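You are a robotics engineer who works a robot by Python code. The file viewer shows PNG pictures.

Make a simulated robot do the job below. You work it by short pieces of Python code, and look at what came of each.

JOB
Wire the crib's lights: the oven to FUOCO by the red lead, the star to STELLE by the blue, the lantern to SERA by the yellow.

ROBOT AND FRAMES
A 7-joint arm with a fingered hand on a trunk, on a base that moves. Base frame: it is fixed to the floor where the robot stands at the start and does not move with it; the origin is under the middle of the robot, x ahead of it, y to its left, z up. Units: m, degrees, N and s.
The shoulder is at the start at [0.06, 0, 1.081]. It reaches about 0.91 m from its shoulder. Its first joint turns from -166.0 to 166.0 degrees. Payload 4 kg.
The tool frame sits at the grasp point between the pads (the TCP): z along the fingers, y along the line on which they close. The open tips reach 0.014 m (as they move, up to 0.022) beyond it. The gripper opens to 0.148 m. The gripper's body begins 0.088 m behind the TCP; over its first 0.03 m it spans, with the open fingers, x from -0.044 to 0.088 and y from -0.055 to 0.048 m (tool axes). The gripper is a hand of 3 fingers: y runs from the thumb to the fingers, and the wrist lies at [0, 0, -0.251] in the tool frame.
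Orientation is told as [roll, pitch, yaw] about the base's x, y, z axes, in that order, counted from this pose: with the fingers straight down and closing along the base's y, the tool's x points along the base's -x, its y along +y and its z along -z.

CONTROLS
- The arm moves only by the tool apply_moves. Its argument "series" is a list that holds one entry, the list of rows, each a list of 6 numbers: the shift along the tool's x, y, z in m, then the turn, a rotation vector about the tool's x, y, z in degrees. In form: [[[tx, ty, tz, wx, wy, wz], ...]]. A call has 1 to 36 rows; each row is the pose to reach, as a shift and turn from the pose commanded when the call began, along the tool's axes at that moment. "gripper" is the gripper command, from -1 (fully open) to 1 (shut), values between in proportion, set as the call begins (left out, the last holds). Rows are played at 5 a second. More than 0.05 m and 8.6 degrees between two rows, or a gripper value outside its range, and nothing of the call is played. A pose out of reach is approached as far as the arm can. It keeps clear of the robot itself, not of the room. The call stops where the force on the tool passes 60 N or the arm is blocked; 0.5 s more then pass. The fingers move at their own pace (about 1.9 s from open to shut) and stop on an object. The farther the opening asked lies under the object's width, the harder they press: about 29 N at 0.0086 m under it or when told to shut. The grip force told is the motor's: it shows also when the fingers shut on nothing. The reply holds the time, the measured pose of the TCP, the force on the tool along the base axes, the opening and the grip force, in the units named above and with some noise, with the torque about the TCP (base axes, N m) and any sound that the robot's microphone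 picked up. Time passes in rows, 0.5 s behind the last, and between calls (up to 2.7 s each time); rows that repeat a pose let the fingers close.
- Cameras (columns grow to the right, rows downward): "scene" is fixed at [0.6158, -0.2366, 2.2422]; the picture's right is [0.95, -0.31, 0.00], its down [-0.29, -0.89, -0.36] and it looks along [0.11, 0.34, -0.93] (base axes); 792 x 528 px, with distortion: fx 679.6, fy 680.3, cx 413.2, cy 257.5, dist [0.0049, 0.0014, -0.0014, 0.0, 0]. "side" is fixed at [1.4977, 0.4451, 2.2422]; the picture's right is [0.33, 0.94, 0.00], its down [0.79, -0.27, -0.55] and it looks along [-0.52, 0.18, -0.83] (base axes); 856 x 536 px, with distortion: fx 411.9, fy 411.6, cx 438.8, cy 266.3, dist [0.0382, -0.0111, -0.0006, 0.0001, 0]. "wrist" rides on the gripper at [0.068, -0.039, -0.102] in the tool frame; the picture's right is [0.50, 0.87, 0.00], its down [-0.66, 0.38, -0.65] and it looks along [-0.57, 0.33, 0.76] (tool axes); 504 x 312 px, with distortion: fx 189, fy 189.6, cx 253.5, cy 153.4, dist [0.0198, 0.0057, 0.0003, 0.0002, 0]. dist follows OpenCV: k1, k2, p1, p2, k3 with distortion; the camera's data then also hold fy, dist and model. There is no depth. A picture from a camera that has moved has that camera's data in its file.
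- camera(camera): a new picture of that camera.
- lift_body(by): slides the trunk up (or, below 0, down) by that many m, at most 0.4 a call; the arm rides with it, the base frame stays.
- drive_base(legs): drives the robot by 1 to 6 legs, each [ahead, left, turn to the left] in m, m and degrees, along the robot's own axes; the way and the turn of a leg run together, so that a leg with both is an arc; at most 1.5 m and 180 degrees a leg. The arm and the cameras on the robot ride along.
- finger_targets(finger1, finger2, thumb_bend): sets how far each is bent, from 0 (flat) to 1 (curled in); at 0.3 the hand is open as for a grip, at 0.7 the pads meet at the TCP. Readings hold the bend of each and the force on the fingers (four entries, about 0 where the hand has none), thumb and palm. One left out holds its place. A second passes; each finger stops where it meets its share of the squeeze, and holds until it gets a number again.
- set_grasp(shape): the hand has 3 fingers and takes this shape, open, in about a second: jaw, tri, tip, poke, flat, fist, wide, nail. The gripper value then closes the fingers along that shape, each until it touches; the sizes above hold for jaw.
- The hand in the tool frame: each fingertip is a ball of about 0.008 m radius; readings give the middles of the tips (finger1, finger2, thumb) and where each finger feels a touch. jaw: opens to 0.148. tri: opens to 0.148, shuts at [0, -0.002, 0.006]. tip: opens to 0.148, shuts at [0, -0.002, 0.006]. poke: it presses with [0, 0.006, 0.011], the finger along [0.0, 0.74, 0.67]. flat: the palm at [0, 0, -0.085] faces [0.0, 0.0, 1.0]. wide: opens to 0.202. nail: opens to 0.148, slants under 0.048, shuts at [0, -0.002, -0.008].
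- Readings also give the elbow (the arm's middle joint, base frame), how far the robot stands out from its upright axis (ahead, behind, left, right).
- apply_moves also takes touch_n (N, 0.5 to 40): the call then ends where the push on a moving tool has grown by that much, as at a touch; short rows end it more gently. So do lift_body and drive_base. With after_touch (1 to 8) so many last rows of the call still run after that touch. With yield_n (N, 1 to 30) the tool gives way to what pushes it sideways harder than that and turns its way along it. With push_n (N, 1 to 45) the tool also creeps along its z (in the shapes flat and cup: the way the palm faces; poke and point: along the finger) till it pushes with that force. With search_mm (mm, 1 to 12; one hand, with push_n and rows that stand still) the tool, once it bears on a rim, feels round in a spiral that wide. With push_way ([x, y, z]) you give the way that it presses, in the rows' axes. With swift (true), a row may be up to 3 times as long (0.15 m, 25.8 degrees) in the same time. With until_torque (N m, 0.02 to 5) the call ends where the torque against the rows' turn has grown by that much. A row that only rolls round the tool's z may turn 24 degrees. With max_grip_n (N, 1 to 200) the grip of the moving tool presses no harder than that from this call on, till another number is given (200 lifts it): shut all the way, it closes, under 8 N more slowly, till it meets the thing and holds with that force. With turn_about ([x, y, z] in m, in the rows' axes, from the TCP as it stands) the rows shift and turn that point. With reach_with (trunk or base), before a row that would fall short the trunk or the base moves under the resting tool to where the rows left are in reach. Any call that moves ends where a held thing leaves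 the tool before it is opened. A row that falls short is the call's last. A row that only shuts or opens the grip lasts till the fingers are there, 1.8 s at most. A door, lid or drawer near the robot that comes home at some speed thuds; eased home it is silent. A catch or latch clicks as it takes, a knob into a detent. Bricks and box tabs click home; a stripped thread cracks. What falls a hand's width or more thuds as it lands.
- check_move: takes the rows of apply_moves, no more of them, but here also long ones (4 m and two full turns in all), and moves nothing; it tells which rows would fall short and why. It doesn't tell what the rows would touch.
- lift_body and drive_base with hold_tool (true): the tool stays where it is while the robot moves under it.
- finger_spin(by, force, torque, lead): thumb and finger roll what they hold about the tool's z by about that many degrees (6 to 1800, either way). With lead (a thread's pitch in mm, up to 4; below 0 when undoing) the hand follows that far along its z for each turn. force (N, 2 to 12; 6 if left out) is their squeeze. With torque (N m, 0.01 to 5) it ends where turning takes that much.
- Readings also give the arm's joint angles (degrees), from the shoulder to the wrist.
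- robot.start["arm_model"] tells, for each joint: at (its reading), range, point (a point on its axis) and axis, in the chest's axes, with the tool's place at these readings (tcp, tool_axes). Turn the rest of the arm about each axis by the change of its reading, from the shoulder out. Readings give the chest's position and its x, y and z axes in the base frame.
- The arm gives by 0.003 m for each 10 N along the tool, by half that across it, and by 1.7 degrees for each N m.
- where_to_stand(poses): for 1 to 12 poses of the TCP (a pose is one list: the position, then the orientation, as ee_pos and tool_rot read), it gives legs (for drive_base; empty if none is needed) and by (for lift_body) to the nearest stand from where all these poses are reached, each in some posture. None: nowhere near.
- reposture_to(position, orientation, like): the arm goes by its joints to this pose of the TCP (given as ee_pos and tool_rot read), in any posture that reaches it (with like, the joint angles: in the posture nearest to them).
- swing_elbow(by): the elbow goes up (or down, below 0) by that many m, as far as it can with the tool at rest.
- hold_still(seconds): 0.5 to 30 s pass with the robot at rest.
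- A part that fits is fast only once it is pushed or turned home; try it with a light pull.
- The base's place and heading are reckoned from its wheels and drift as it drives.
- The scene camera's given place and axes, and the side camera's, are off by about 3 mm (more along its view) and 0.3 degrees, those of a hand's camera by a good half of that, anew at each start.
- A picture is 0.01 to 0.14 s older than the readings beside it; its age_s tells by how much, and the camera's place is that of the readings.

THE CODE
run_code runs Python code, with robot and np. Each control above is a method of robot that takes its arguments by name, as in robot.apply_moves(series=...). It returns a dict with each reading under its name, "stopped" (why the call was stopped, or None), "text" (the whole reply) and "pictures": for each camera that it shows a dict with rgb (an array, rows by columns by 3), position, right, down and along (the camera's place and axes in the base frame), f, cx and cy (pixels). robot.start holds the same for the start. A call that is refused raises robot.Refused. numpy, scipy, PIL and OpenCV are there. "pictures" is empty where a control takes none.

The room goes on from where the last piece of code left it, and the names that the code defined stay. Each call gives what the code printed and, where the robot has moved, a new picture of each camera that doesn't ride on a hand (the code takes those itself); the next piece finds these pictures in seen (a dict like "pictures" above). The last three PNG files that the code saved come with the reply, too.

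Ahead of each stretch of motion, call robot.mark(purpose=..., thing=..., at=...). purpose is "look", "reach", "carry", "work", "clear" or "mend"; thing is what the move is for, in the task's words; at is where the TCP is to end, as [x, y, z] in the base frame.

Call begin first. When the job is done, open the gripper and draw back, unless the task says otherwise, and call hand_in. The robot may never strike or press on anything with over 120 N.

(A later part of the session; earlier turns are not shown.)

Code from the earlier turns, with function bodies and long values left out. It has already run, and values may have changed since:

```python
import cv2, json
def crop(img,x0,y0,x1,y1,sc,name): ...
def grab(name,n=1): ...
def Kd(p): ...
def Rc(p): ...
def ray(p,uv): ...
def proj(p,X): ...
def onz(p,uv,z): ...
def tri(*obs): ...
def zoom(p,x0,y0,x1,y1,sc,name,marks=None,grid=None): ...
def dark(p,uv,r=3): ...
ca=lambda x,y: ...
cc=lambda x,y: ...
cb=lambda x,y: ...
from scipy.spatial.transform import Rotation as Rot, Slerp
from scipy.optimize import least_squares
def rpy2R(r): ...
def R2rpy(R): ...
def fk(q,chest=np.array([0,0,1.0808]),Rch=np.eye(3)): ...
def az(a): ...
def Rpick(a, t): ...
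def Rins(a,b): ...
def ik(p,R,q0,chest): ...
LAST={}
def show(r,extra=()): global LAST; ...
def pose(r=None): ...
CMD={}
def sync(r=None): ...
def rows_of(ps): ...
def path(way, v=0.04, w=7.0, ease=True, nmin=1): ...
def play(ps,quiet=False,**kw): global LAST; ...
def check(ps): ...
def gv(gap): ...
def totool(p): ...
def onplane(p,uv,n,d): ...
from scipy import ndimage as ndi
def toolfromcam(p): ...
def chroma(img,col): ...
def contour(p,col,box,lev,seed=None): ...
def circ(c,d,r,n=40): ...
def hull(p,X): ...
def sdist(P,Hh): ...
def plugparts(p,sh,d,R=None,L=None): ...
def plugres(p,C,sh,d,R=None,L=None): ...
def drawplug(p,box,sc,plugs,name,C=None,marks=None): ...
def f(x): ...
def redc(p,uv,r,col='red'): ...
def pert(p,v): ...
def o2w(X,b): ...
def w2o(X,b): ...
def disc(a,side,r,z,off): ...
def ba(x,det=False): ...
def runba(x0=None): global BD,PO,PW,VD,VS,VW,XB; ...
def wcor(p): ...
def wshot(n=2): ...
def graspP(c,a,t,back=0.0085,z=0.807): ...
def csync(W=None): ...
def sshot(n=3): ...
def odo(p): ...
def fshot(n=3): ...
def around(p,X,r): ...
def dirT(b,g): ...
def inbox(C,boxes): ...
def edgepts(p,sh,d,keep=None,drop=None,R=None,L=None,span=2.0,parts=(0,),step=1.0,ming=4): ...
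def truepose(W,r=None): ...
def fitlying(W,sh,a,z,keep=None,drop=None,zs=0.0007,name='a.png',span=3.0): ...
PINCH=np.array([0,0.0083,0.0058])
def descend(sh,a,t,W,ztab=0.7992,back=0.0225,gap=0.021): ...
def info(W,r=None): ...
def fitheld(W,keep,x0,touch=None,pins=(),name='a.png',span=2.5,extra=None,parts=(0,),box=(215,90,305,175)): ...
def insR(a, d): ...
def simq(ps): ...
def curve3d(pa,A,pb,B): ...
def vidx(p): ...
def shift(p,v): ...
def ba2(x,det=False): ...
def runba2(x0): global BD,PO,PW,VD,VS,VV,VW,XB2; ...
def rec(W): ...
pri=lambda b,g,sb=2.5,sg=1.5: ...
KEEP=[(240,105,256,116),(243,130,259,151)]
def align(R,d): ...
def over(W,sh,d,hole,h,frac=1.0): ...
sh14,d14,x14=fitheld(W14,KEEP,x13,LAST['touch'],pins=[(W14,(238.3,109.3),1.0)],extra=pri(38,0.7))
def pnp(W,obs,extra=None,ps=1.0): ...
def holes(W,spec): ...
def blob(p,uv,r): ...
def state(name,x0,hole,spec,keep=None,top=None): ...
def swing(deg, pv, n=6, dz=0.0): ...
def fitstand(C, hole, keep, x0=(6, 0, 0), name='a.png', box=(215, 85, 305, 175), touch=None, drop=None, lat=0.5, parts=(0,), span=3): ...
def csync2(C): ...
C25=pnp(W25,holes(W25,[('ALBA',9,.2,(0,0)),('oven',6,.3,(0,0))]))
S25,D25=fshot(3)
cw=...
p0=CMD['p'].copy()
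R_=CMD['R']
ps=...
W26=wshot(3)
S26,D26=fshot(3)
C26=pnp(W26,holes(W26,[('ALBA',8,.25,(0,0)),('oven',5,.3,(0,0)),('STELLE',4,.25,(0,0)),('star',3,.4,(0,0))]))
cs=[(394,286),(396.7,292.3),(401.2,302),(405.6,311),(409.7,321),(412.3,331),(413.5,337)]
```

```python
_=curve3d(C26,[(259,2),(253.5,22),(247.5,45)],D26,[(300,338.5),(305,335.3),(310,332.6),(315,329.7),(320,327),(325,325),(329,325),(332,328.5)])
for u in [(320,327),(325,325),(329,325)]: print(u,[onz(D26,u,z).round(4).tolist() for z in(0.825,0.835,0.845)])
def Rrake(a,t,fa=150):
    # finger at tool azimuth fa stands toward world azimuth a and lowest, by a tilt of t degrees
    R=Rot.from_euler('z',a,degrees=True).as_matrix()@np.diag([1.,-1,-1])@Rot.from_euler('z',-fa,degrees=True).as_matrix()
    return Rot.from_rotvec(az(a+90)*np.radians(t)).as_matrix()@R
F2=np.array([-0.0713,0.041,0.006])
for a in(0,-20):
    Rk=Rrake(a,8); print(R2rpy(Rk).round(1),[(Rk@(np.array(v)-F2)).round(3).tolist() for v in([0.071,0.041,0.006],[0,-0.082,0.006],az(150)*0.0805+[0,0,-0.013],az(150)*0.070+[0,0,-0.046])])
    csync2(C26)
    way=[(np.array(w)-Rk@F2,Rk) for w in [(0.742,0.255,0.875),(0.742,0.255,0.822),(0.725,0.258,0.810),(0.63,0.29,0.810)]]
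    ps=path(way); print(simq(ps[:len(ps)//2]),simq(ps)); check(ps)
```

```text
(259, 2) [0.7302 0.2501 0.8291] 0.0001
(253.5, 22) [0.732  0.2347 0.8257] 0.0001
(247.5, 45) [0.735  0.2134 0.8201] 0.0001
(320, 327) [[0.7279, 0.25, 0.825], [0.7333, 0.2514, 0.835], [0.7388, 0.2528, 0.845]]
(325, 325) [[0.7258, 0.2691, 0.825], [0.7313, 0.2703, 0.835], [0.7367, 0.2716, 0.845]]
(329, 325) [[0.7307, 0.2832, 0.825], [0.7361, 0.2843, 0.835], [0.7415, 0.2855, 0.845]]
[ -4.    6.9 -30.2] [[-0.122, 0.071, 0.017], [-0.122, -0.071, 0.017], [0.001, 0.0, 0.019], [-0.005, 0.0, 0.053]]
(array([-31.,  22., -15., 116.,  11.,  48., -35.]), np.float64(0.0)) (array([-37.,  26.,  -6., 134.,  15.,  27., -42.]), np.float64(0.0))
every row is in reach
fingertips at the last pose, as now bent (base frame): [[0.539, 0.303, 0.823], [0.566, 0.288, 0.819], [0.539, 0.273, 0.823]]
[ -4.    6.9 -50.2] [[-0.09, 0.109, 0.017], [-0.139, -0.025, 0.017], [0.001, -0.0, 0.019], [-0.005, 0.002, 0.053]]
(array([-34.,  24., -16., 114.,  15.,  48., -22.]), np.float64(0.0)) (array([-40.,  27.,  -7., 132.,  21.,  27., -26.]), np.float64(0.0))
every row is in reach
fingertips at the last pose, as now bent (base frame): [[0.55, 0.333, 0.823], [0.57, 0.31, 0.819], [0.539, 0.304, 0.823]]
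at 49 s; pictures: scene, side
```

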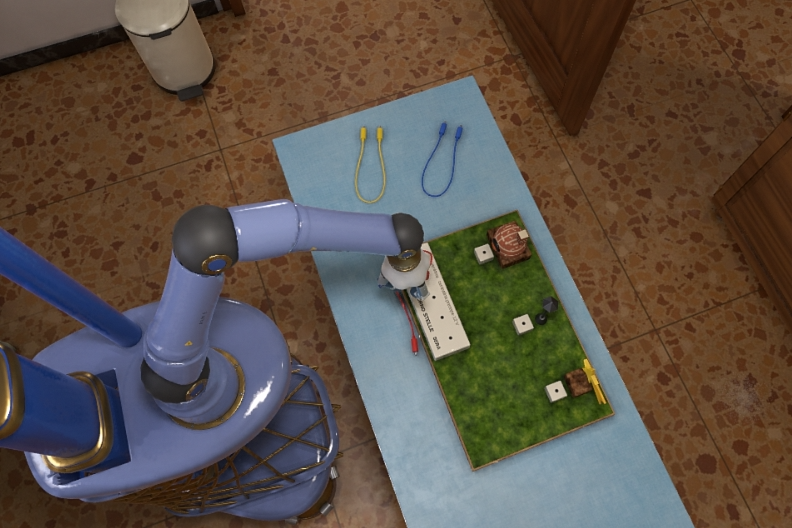

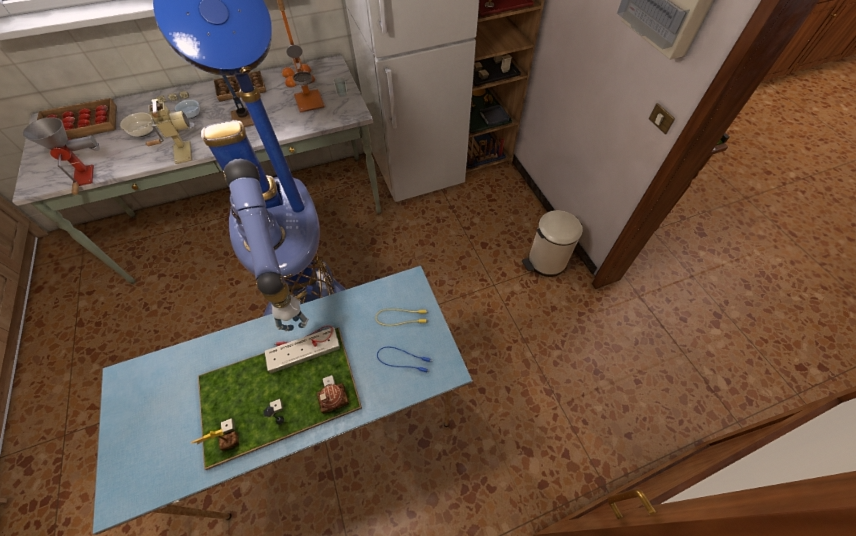

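```python
Rk=Rrake(0,8); csync2(C26)
robot.mark(purpose='mend',thing='red lead: draw the loose plug clear of the board',at=[0.55,0.29,0.83])
Rm=Slerp([0,1],Rot.from_matrix([CMD['R'],Rk]))(0.7).as_matrix()
ph=np.array([0.742,0.258,0.862])-Rk@F2
r=play(path([(ph+[0.008,-0.012,0.05],Rm),(ph,Rk)],v=0.02,w=7),gripper=-1)
W27=wshot(3); S27,D27=fshot(2); tips=info(W27)
zoom(W27,0,0,504,312,3,'a.png',grid=20,marks=proj(W27,[PO['FUOCO'],PO['oven'],PO['ALBA'],tips[1],[0.754,0.258,0.8452],[0.742,0.258,0.823]])); _=zoom(D27,285,295,350,355,14,'b.png',grid=10,marks=proj(D27,[tips[1],[0.742,0.258,0.83]]))
```

```text
stopped: None | clock: 51.3 | ee_pos: [0.6612, 0.2572, 0.8793] | tool_rot: [-4.1, 7.1, -30.1] | wrist_force: [0.2, -0.2, -1.1] | moment: [0.02, -0.02, 0.0] | finger_gap: 0.1477 | finger_force: 0.0 | bend: [0.3, 0.3, 0.3] | finger forces: [0.0, 0.0, 0.0, 0.0, 0.0, 0.0] | fingertips: [[0.071, 0.0401, 0.0057], [-0.0713, 0.0401, 0.0057], [-0.0001, -0.0821, 0.0059]] | joint angles: [-28.7, 27.8, -11.3, 115.4, 10.8, 45.7, -50.0]
  + joints allow a turn about the tool's z of [270.0, -190.0]
cam tool [0.6618 0.2568 0.8785] [ -4.38   7.15 -30.04] tips [[0.6197, 0.3269, 0.8786], [0.7419, 0.2562, 0.8609], [0.6207, 0.1855, 0.8788]]
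at 51 s; pictures: scene, side, a.png, b.png
```

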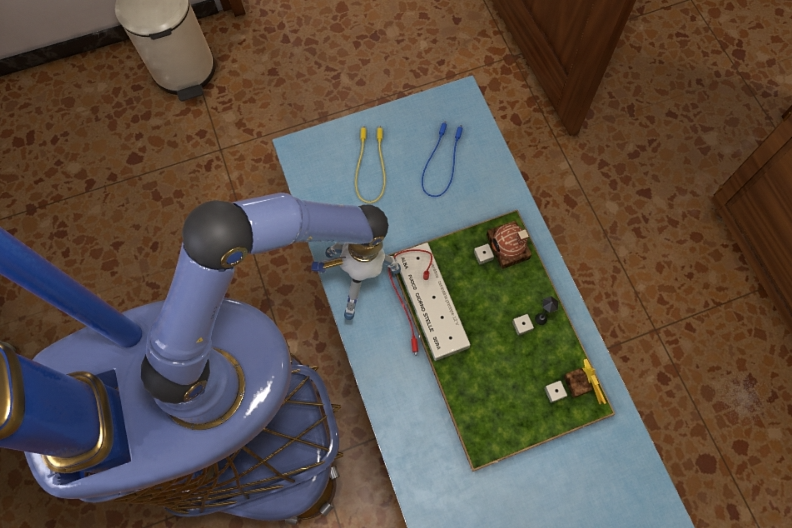

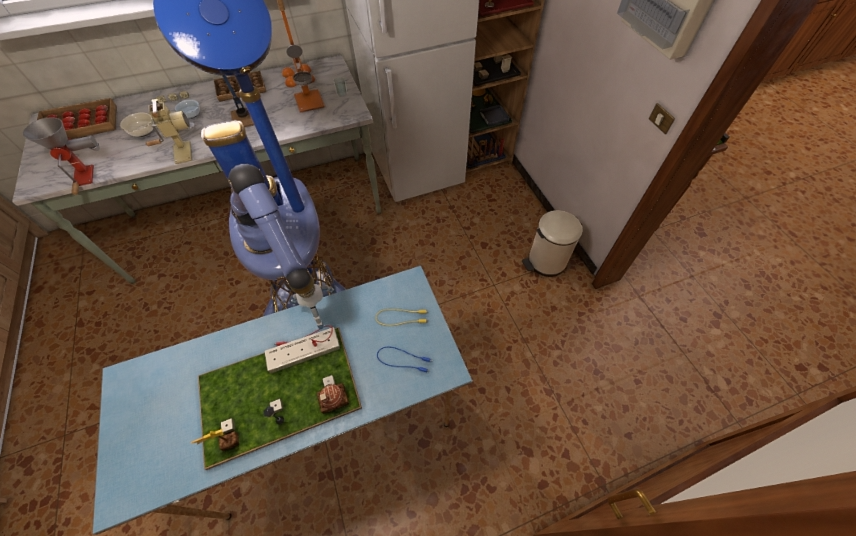

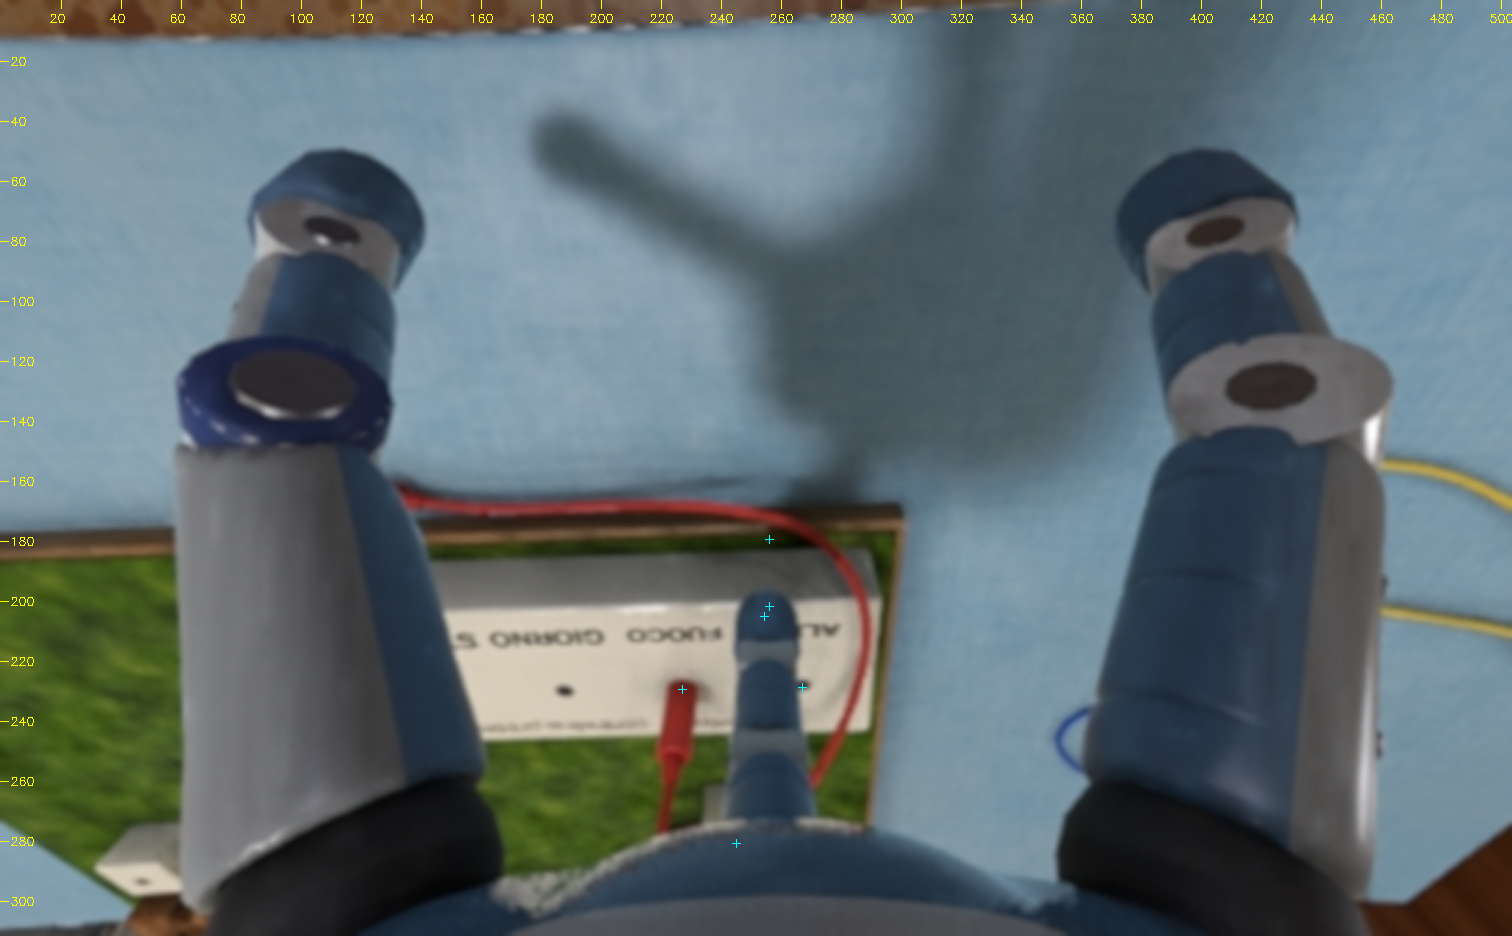

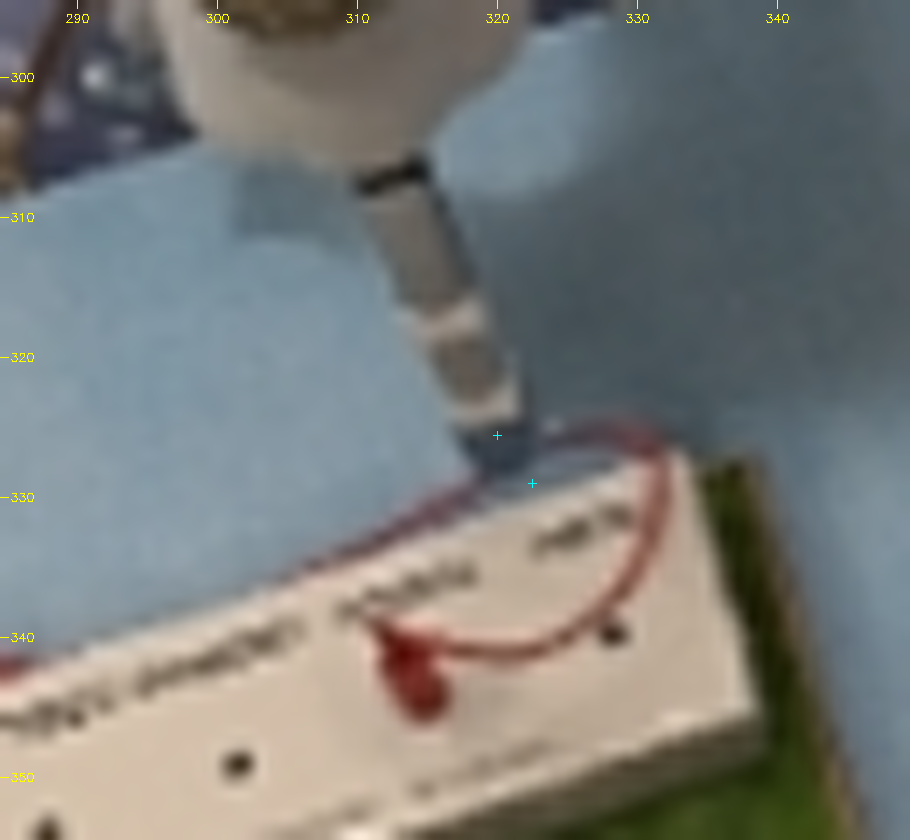

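```python
csync(W27)
wp=lambda *w:(np.array(w)-Rk@F2,Rk)
r=play(path([wp(0.7418,0.258,0.835),wp(0.741,0.258,0.825),wp(0.733,0.259,0.819)],v=0.005,ease=False),touch_n=7)
if not r['stopped']:
    r=play(path([wp(0.718,0.262,0.8115),wp(0.68,0.275,0.8105),wp(0.625,0.295,0.8105)],v=0.011))
W28=wshot(3); S28,D28=fshot(2); tips=info(W28)
zoom(W28,0,0,504,312,3,'a.png',grid=20); _=zoom(S28,320,230,470,390,6,'b.png',grid=10)
```

```text
stopped: None | clock: 53.7 | ee_pos: [0.6504, 0.2592, 0.8384] | tool_rot: [-3.7, 6.6, -30.0] | wrist_force: [-0.6, -0.2, 0.2] | moment: [0.0, 0.02, -0.02] | finger_gap: 0.1477 | finger_force: 0.1 | bend: [0.3, 0.3, 0.3] | finger forces: [0.0, 0.0, 0.0, 0.0, 0.0, 0.0] | fingertips: [[0.071, 0.0401, 0.0057], [-0.0713, 0.0401, 0.0057], [-0.0001, -0.0821, 0.0059]] | joint angles: [-28.1, 31.8, -9.5, 118.5, 12.4, 37.9, -50.7]
  + joints allow a turn about the tool's z of [270.0, -190.0]
stopped: None | clock: 57.1 | ee_pos: [0.5454, 0.295, 0.8286] | tool_rot: [-3.9, 6.9, -30.2] | wrist_force: [1.3, -0.4, 0.5] | moment: [-0.02, -0.03, -0.05] | finger_gap: 0.1477 | finger_force: 0.2 | bend: [0.3, 0.3, 0.3] | finger forces: [0.1, 0.0, 0.0, 0.0, 0.0, 0.0] | fingertips: [[0.071, 0.0401, 0.0057], [-0.07, 0.0405, 0.0063], [0.0002, -0.0832, 0.0059]] | joint angles: [-37.6, 25.5, -5.6, 134.8, 14.9, 27.2, -41.1]
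  + joints allow a turn about the tool's z of [260.0, -210.0]
cam tool [0.5451 0.2954 0.8281] [ -3.8   6.9 -30.2] tips [[0.5033, 0.3656, 0.8284], [0.6244, 0.2955, 0.8108], [0.503, 0.2234, 0.8278]]
at 57 s; pictures: scene, side, a.png, b.png
```

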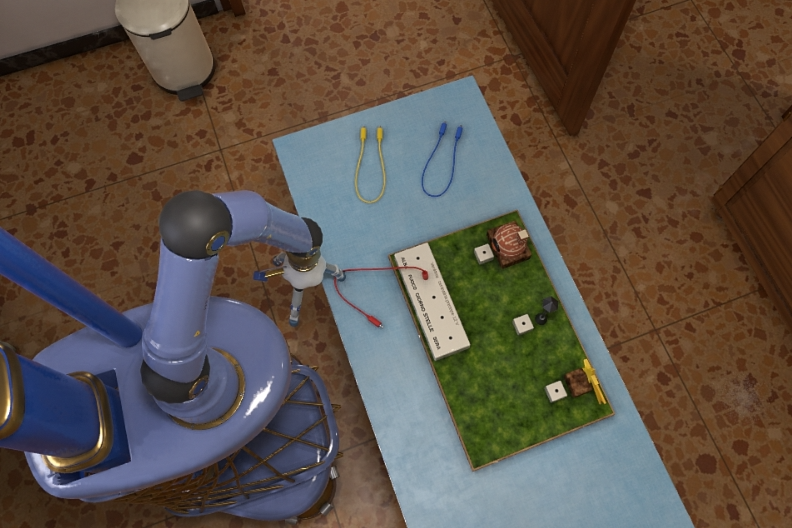

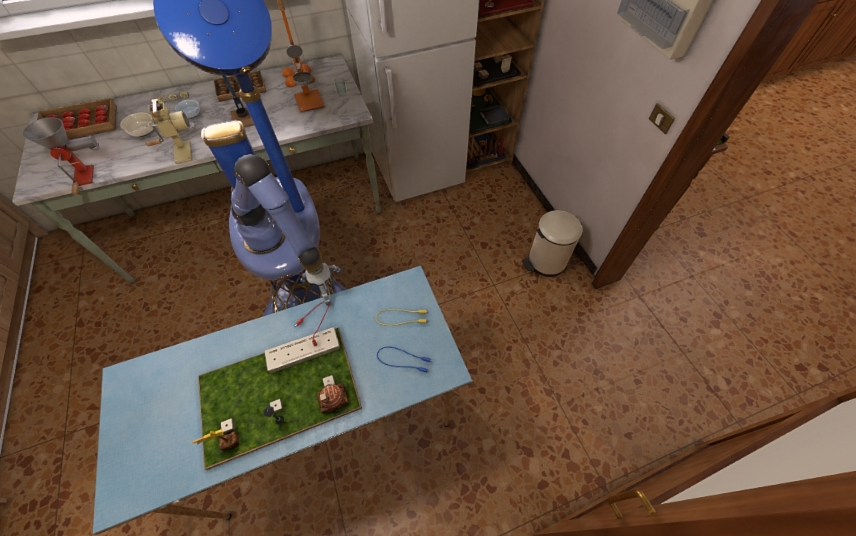

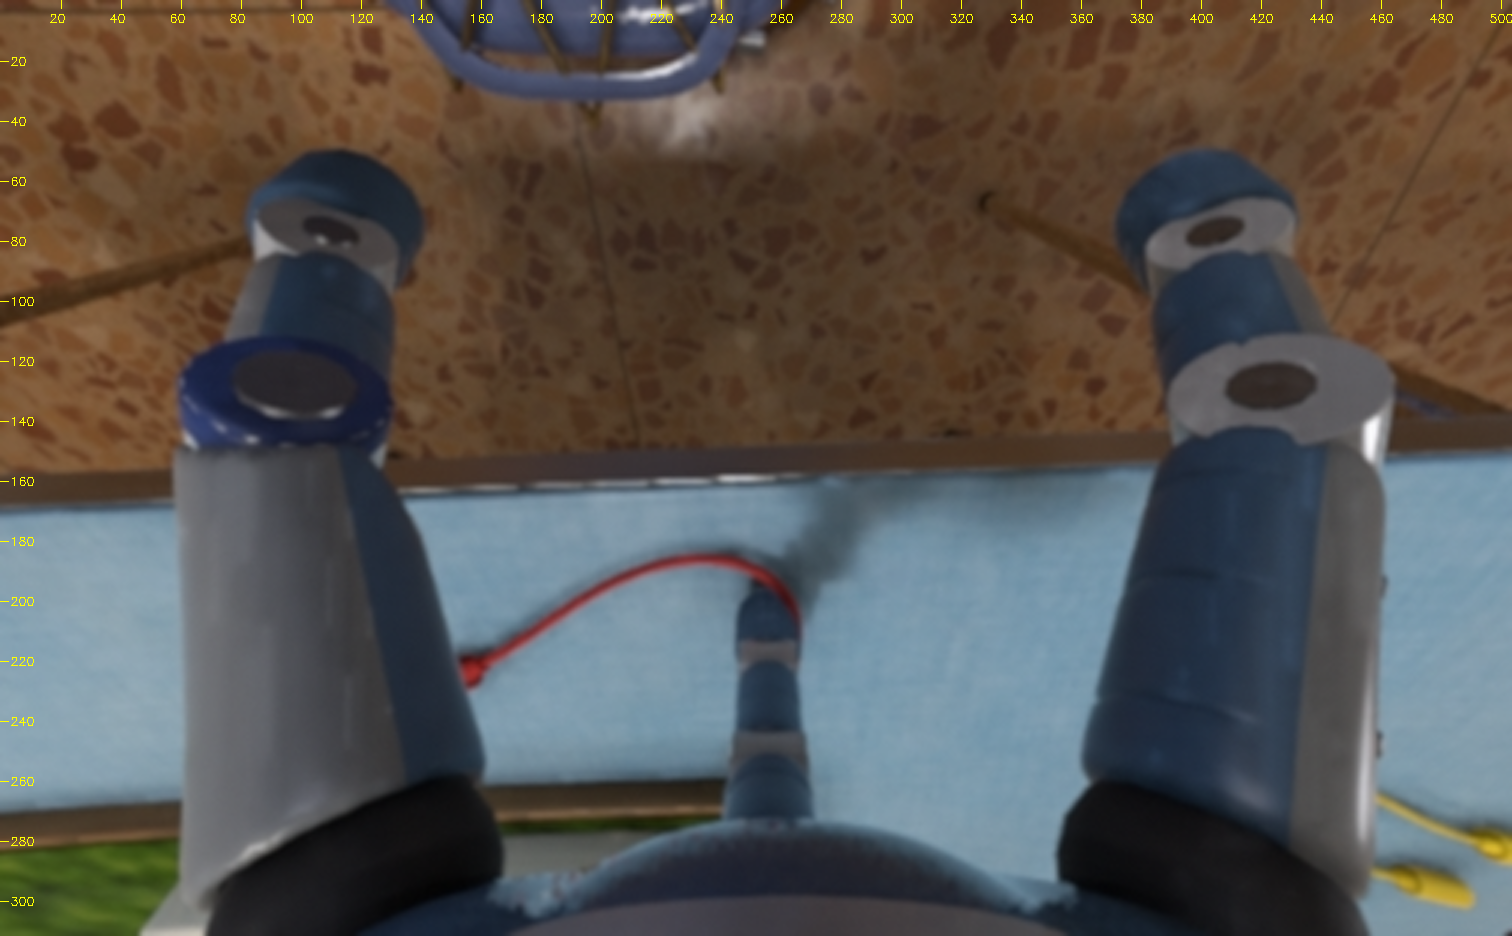

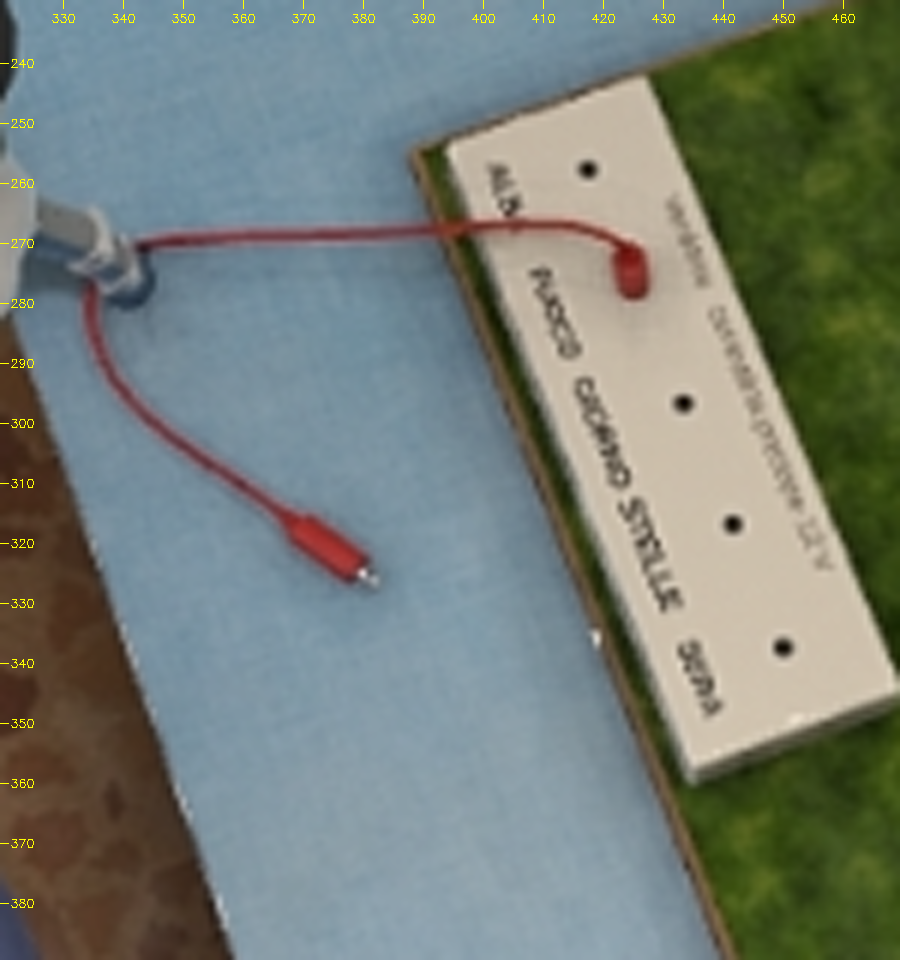

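```python
csync(W28)
robot.mark(purpose='reach',thing='red lead, second plug',at=[0.675,0.19,0.817])
Rg=Rpick(-62,51); Rm=Slerp([0,1],Rot.from_matrix([CMD['R'],Rg]))([0.0,0.35]).as_matrix()
p0=CMD['p'].copy()
r=play(path([(p0+[0.012,-0.006,0.03],Rm[0]),(np.array([0.585,0.27,0.905]),Rm[1])],v=0.018,w=6),gripper=gv(0.028))
S29,D29=fshot(4); W29=wshot(2)
def plugscene(S,uv,col,z=0.8055,r=16,name='b.png',sh0=None,a0=None):
    # a lying plug in a fixed camera: rough pose from its colour, then an outline fit
    x,y=int(uv[0]),int(uv[1]); c=chroma(S['rgb'],col)[y-r:y+r,x-r:x+r]; k=6; c=cv2.resize(c,None,fx=k,fy=k,interpolation=cv2.INTER_CUBIC)
    lo=np.median(c); m=c>(lo+np.percentile(c,98))/2; dt=ndi.distance_transform_edt(m); core=dt>0.62*dt.max(); l,_=ndi.label(core); core=l==np.bincount(l[l>0]).argmax()
    yy,xx=np.nonzero(core); P=np.array([onz(S,((a+.5)/k-.5+x-r,(b+.5)/k-.5+y-r),z) for a,b in zip(xx[::5],yy[::5])]); c0=P.mean(0); v=np.linalg.svd(P-c0)[2][0]
    a=np.degrees(np.arctan2(v[1],v[0]))
    if np.cos(np.radians(a-a0))<0: a+=180
    sh=c0+az(a)*0.0145
    for it in range(3):
        E=edgepts(S,sh,az(a),span=1.2,step=0.6)
        q=least_squares(lambda x:plugres(S,E,np.r_[x[:2]/1000,z],az(x[2])),np.r_[sh[:2]*1000,a],loss='soft_l1',f_scale=.2).x; sh=np.r_[q[:2]/1000,z]; a=(q[2]+180)%360-180
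    print('plug shoulder',sh.round(4),'azimuth',round(a,1)); drawplug(S,(x-r-6,y-r-6,x+r+6,y+r+6),18,[(sh,az(a))],name,E); return sh,a
zoom(S29,320,230,470,390,6,'a.png',grid=10)
s1,a1=plugscene(S29,(374,321),'red',a0=-62)
```

```text
stopped: None | clock: 59.2 | ee_pos: [0.5839, 0.2702, 0.9052] | tool_rot: [-19.5, -1.1, -10.9] | wrist_force: [0.3, 0.1, 0.5] | moment: [-0.04, 0.02, 0.0] | finger_gap: 0.0381 | finger_force: 6.5 | bend: [0.61, 0.6, 0.58] | finger forces: [0.0, 0.0, 0.0, 0.1, 0.0, 0.1] | fingertips: [[0.0213, 0.0123, 0.0061], [-0.0228, 0.0118, 0.0065], [-0.0001, -0.0303, 0.006]] | joint angles: [-52.2, 21.1, -15.1, 124.2, -10.8, 49.9, -33.3]
  + joints allow a turn about the tool's z of [280.0, -150.0]
plug shoulder [0.6453 0.164  0.8055] azimuth -106.2
at 60 s; pictures: scene, side, a.png, b.png
```

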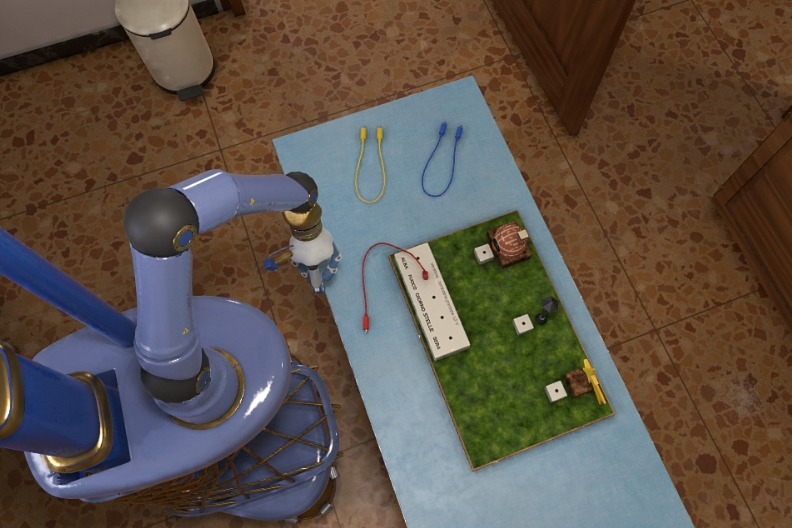

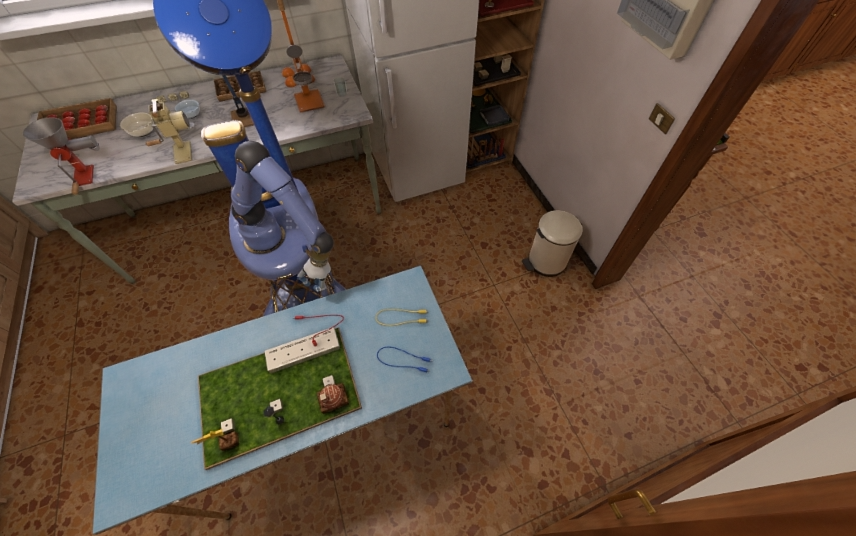

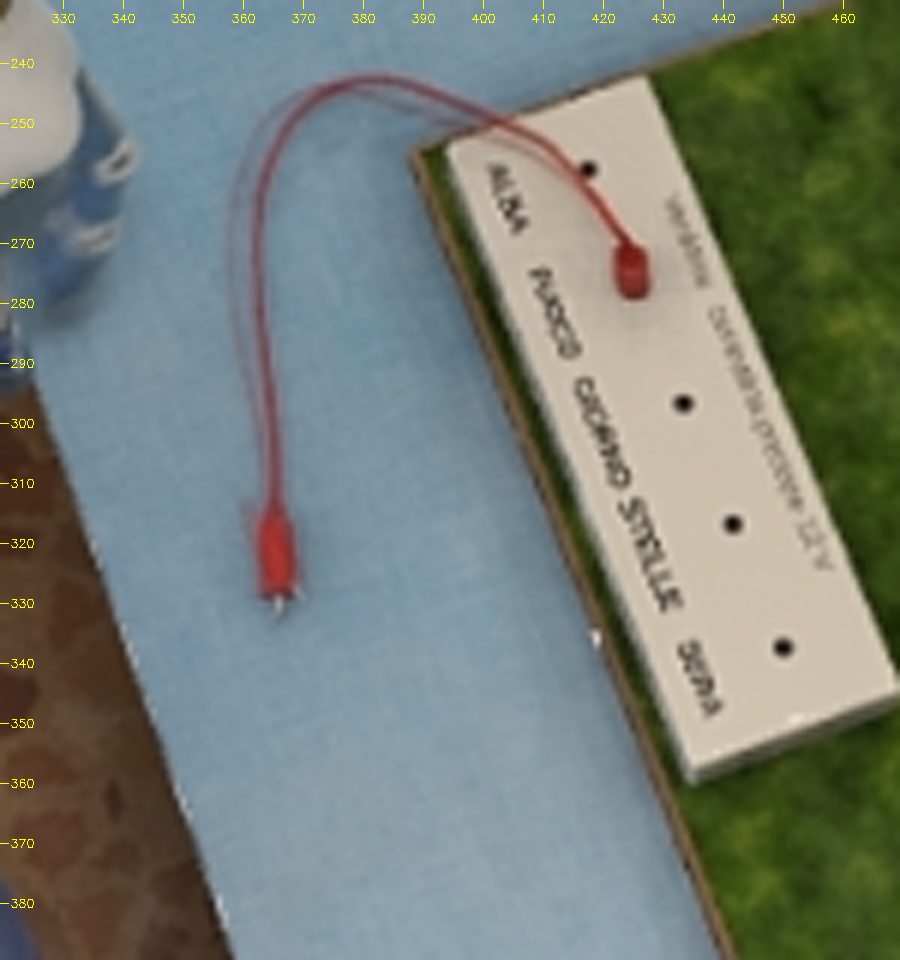

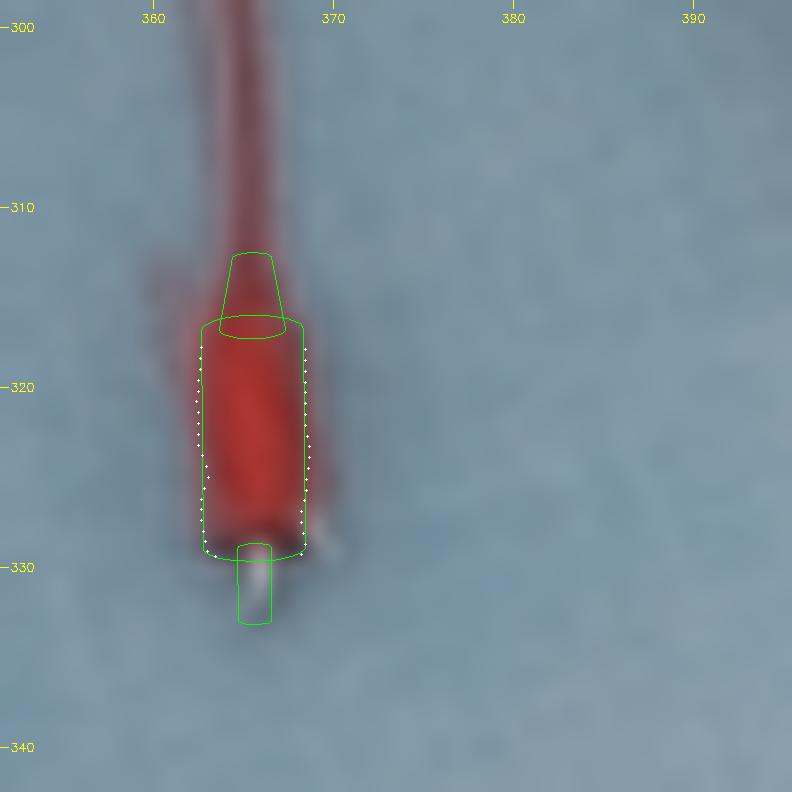

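```python
S29,D29=fshot(3)
s1,a1=plugscene(S29,(366,322),'red',a0=-100)
def hoverpose(sh,a,t=50,h=0.016,ztab=0.7992,back=0.022):
    R=Rpick(a,t); m=np.array(sh)-az(a)*back; m[2]=ztab+0.008+h; return m-R@PINCH,R
p,R=hoverpose(s1,a1); csync()
Rm=Slerp([0,1],Rot.from_matrix([CMD['R'],R]))(0.85).as_matrix()
ps=path([(p+[-0.006,0.008,0.03],Rm),(p,R)],v=0.018,w=6); check(ps)
r=play(ps)
W30=wshot(3); tips=info(W30)
s1w,a1w=fitlying(W30,s1,a1,0.8055,keep=[(245,105,271,118),(245,118,270,140),(266,138,281,155)],name='a.png')
```

```text
plug shoulder [0.645  0.1639 0.8055] azimuth -106.4
every row is in reach
fingertips at the last pose, as now bent (base frame): [[0.64, 0.189, 0.826], [0.665, 0.182, 0.827], [0.647, 0.168, 0.847]]
stopped: None | clock: 61.8 | ee_pos: [0.6532, 0.1837, 0.8315] | tool_rot: [-49.7, 0.2, -16.1] | wrist_force: [0.2, 0.1, -0.2] | moment: [-0.02, 0.02, 0.0] | finger_gap: 0.0289 | finger_force: 0.1 | bend: [0.62, 0.62, 0.62] | finger forces: [0.1, 0.0, 0.0, 0.0, 0.0, 0.1] | fingertips: [[0.0197, 0.0116, 0.006], [-0.0191, 0.0108, 0.0063], [0.0003, -0.0215, 0.0061]] | joint angles: [-46.6, 53.3, -19.7, 101.0, -18.2, 66.6, -31.6]
  + joints allow a turn about the tool's z of [270.0, -170.0]
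cam tool [0.6545 0.1844 0.8309] [-49.61   0.36 -16.18] tips [[0.6363, 0.1928, 0.8183], [0.6733, 0.1813, 0.8185], [0.6491, 0.1667, 0.8433]]
lying [ 646.   165.6  805.2 -105.9] 0.19 45
at 62 s; pictures: scene, side, b.png, a.png
```

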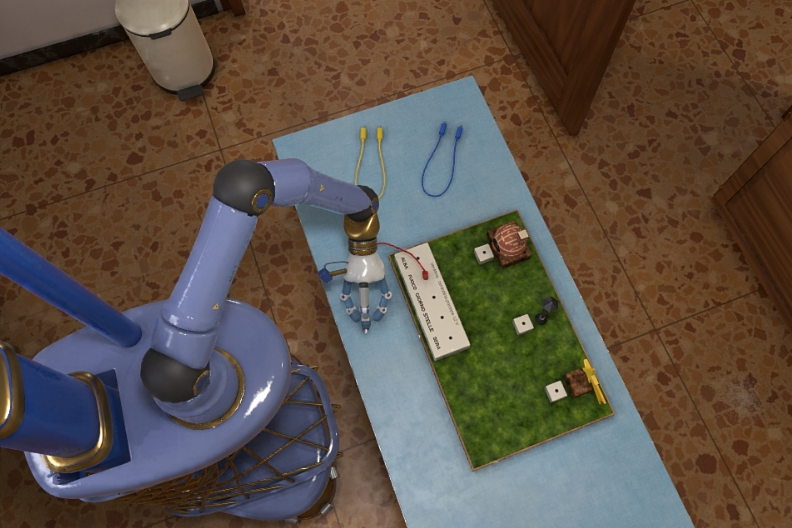

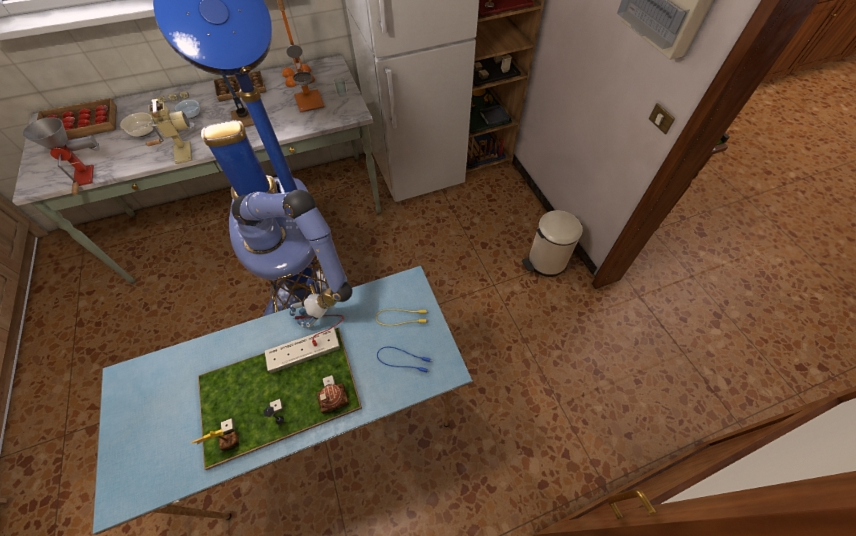

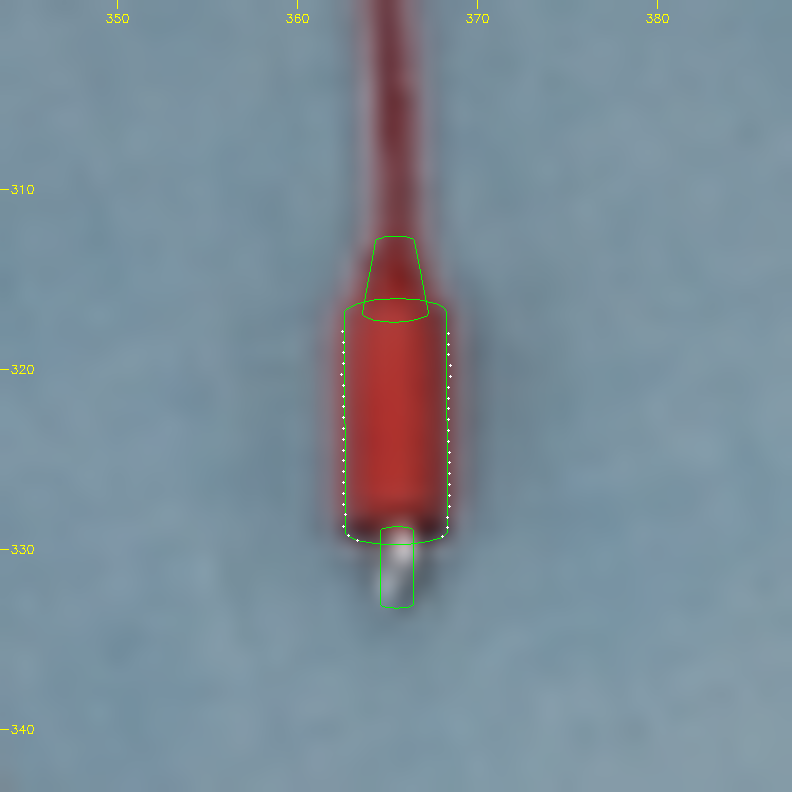

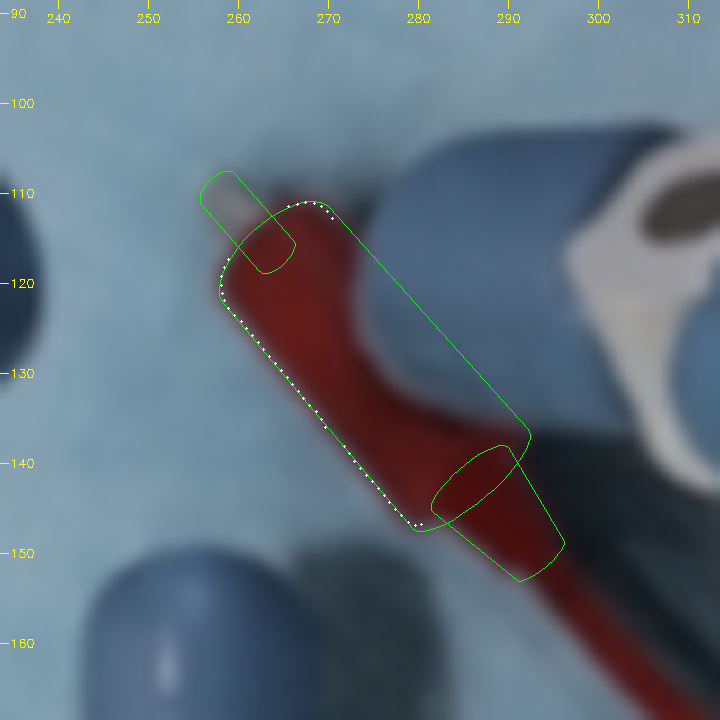

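```python
def godown(W,sh,a,t=51,ztab=0.7992,back=0.022,gap=0.021,press=0.0022):
    g,R=hoverpose(sh,a,t,0,ztab,back); csync(W)
    ps=path([(g+[0,0,0.008],R),(g+[0,0,0.003],R)],v=0.005,w=2,ease=False)+[(g+[0,0,z],R) for z in (0.0008,-0.001,-press,-press)]
    r=play(ps,gripper=gv(gap),touch_n=12); W=wshot(2); info(W); return W
W31=godown(W30,s1w,a1w)
_=drawplug(W31,(220,80,320,180),9,[(s1w,az(a1w))],'a.png')
```

```text
stopped: None | clock: 63.7 | ee_pos: [0.6486, 0.185, 0.818] | tool_rot: [-51.0, -0.2, -15.9] | wrist_force: [0.5, -0.1, 3.0] | moment: [0.01, -0.02, -0.01] | finger_gap: 0.0209 | finger_force: 0.1 | bend: [0.65, 0.65, 0.64] | finger forces: [1.5, 1.7, 0.0, 0.0, 0.0, 0.0] | fingertips: [[0.0141, 0.0079, 0.0053], [-0.0162, 0.0079, 0.0062], [-0.0001, -0.0186, 0.006]] | joint angles: [-47.4, 56.0, -19.4, 100.1, -18.1, 66.5, -29.8]
  + touch [[0.0184, 0.0151, 0.0108], [-0.0188, 0.0152, 0.0112], None]
  + joints allow a turn about the tool's z of [260.0, -170.0]
cam tool [0.6501 0.1871 0.818 ] [-51.13  -0.24 -16.12] tips [[0.6368, 0.1918, 0.8084], [0.6657, 0.1827, 0.808], [0.6456, 0.1714, 0.8287]]
touch world [[0.6328, 0.1932, 0.7993], [0.6685, 0.1826, 0.7992], None]
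at 64 s; pictures: scene, side, a.png
```

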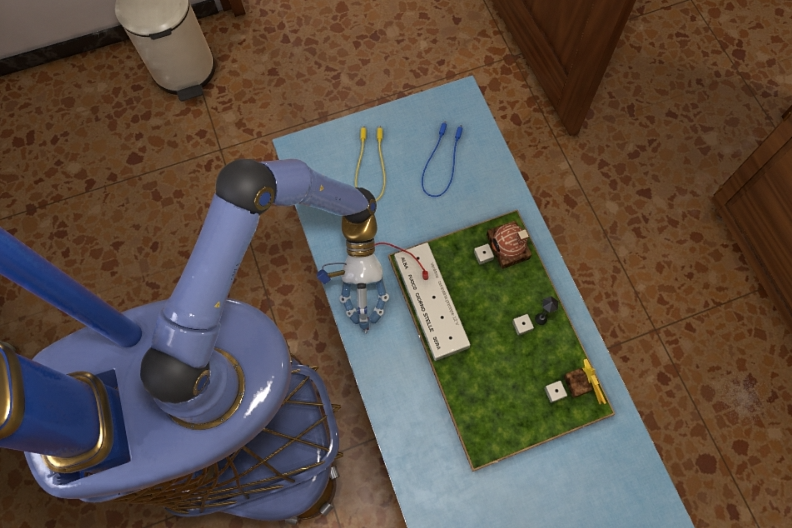

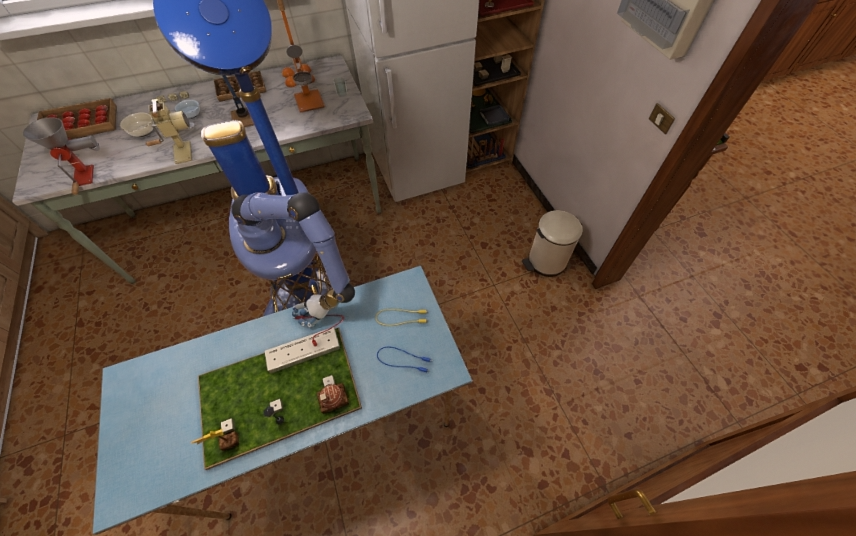

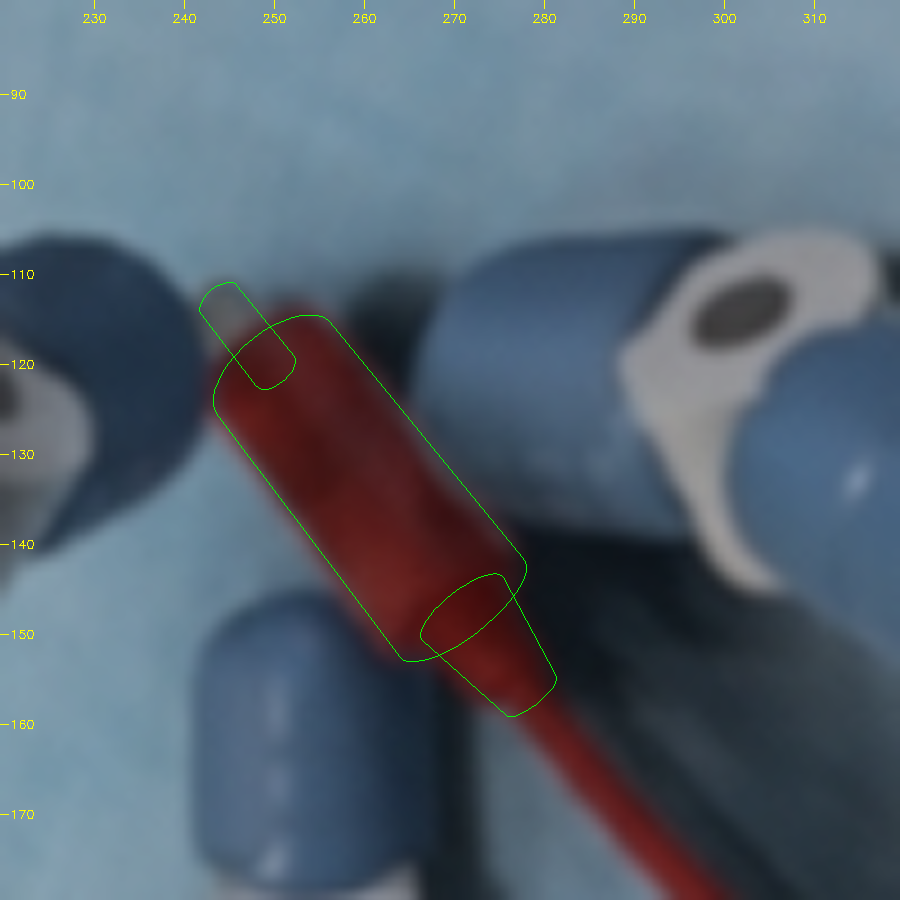

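```python
r=play([(CMD['p']+[0.001,-0.0003,-0.0013],CMD['R'])])
r=robot.finger_targets(finger1=0.80,finger2=0.80); show(r)
W32=wshot(3); info(W32)
sh32,d32,x32=fitheld(W32,KEEP,x14,LAST['touch'],extra=pri(39,0))
# the oven, from views already taken
zoom(W26,380,55,504,190,8,'b.png',grid=10); _=zoom(S29,468,215,540,275,14,'c.png',grid=5)
```

```text
stopped: None | clock: 64.4 | ee_pos: [0.6499, 0.186, 0.8185] | tool_rot: [-51.1, -0.2, -16.1] | wrist_force: [0.4, 0.9, 6.7] | moment: [0.05, 0.0, 0.01] | finger_gap: 0.0208 | finger_force: 0.1 | bend: [0.65, 0.65, 0.64] | finger forces: [3.8, 3.6, 0.0, 0.0, 0.0, 0.0] | fingertips: [[0.0161, 0.0075, 0.0054], [-0.0149, 0.0082, 0.0059], [-0.0001, -0.0186, 0.006]] | joint angles: [-48.3, 56.5, -20.8, 99.8, -16.9, 66.2, -31.0]
  + touch [[0.0192, 0.0146, 0.0107], [-0.0181, 0.0144, 0.0115], None]
  + joints allow a turn about the tool's z of [260.0, -170.0]
stopped: None | clock: 65.3 | ee_pos: [0.6495, 0.1842, 0.8155] | tool_rot: [-51.1, -0.2, -16.1] | wrist_force: [-0.1, 0.4, -0.3] | moment: [-0.02, 0.03, 0.01] | finger_gap: 0.0108 | finger_force: 7.1 | bend: [0.68, 0.69, 0.64] | finger forces: [7.2, 7.0, 0.0, 0.0, 0.0, 0.0] | fingertips: [[0.0119, 0.0041, 0.0041], [-0.0116, 0.0029, 0.0033], [-0.0001, -0.0186, 0.006]] | joint angles: [-48.3, 56.7, -20.8, 99.9, -16.9, 66.0, -30.9]
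  + mean force [0.11, 0.52, 2.05]
  + touch [[0.0072, 0.0039, 0.0048], [-0.0057, 0.0039, 0.0052], None]
cam tool [0.6498 0.1846 0.8154] [-51.22  -0.1  -16.13] tips [[0.6382, 0.1873, 0.8096], [0.6608, 0.1806, 0.8111], [0.6454, 0.1689, 0.8261]]
touch world [[0.6425, 0.1853, 0.8093], [0.6549, 0.1815, 0.8091], None]
held [ 0.4 -8.1 22.8 39.2 -1. ] sd [0.6 0.4 1.1 1.9 1.1] cost 6.4 n 34 touch from shoulder [21.7, 21.1] pin tip [  0.2 -13.8  29.8]
at 65 s; pictures: scene, side, a.png, b.png, c.png
```

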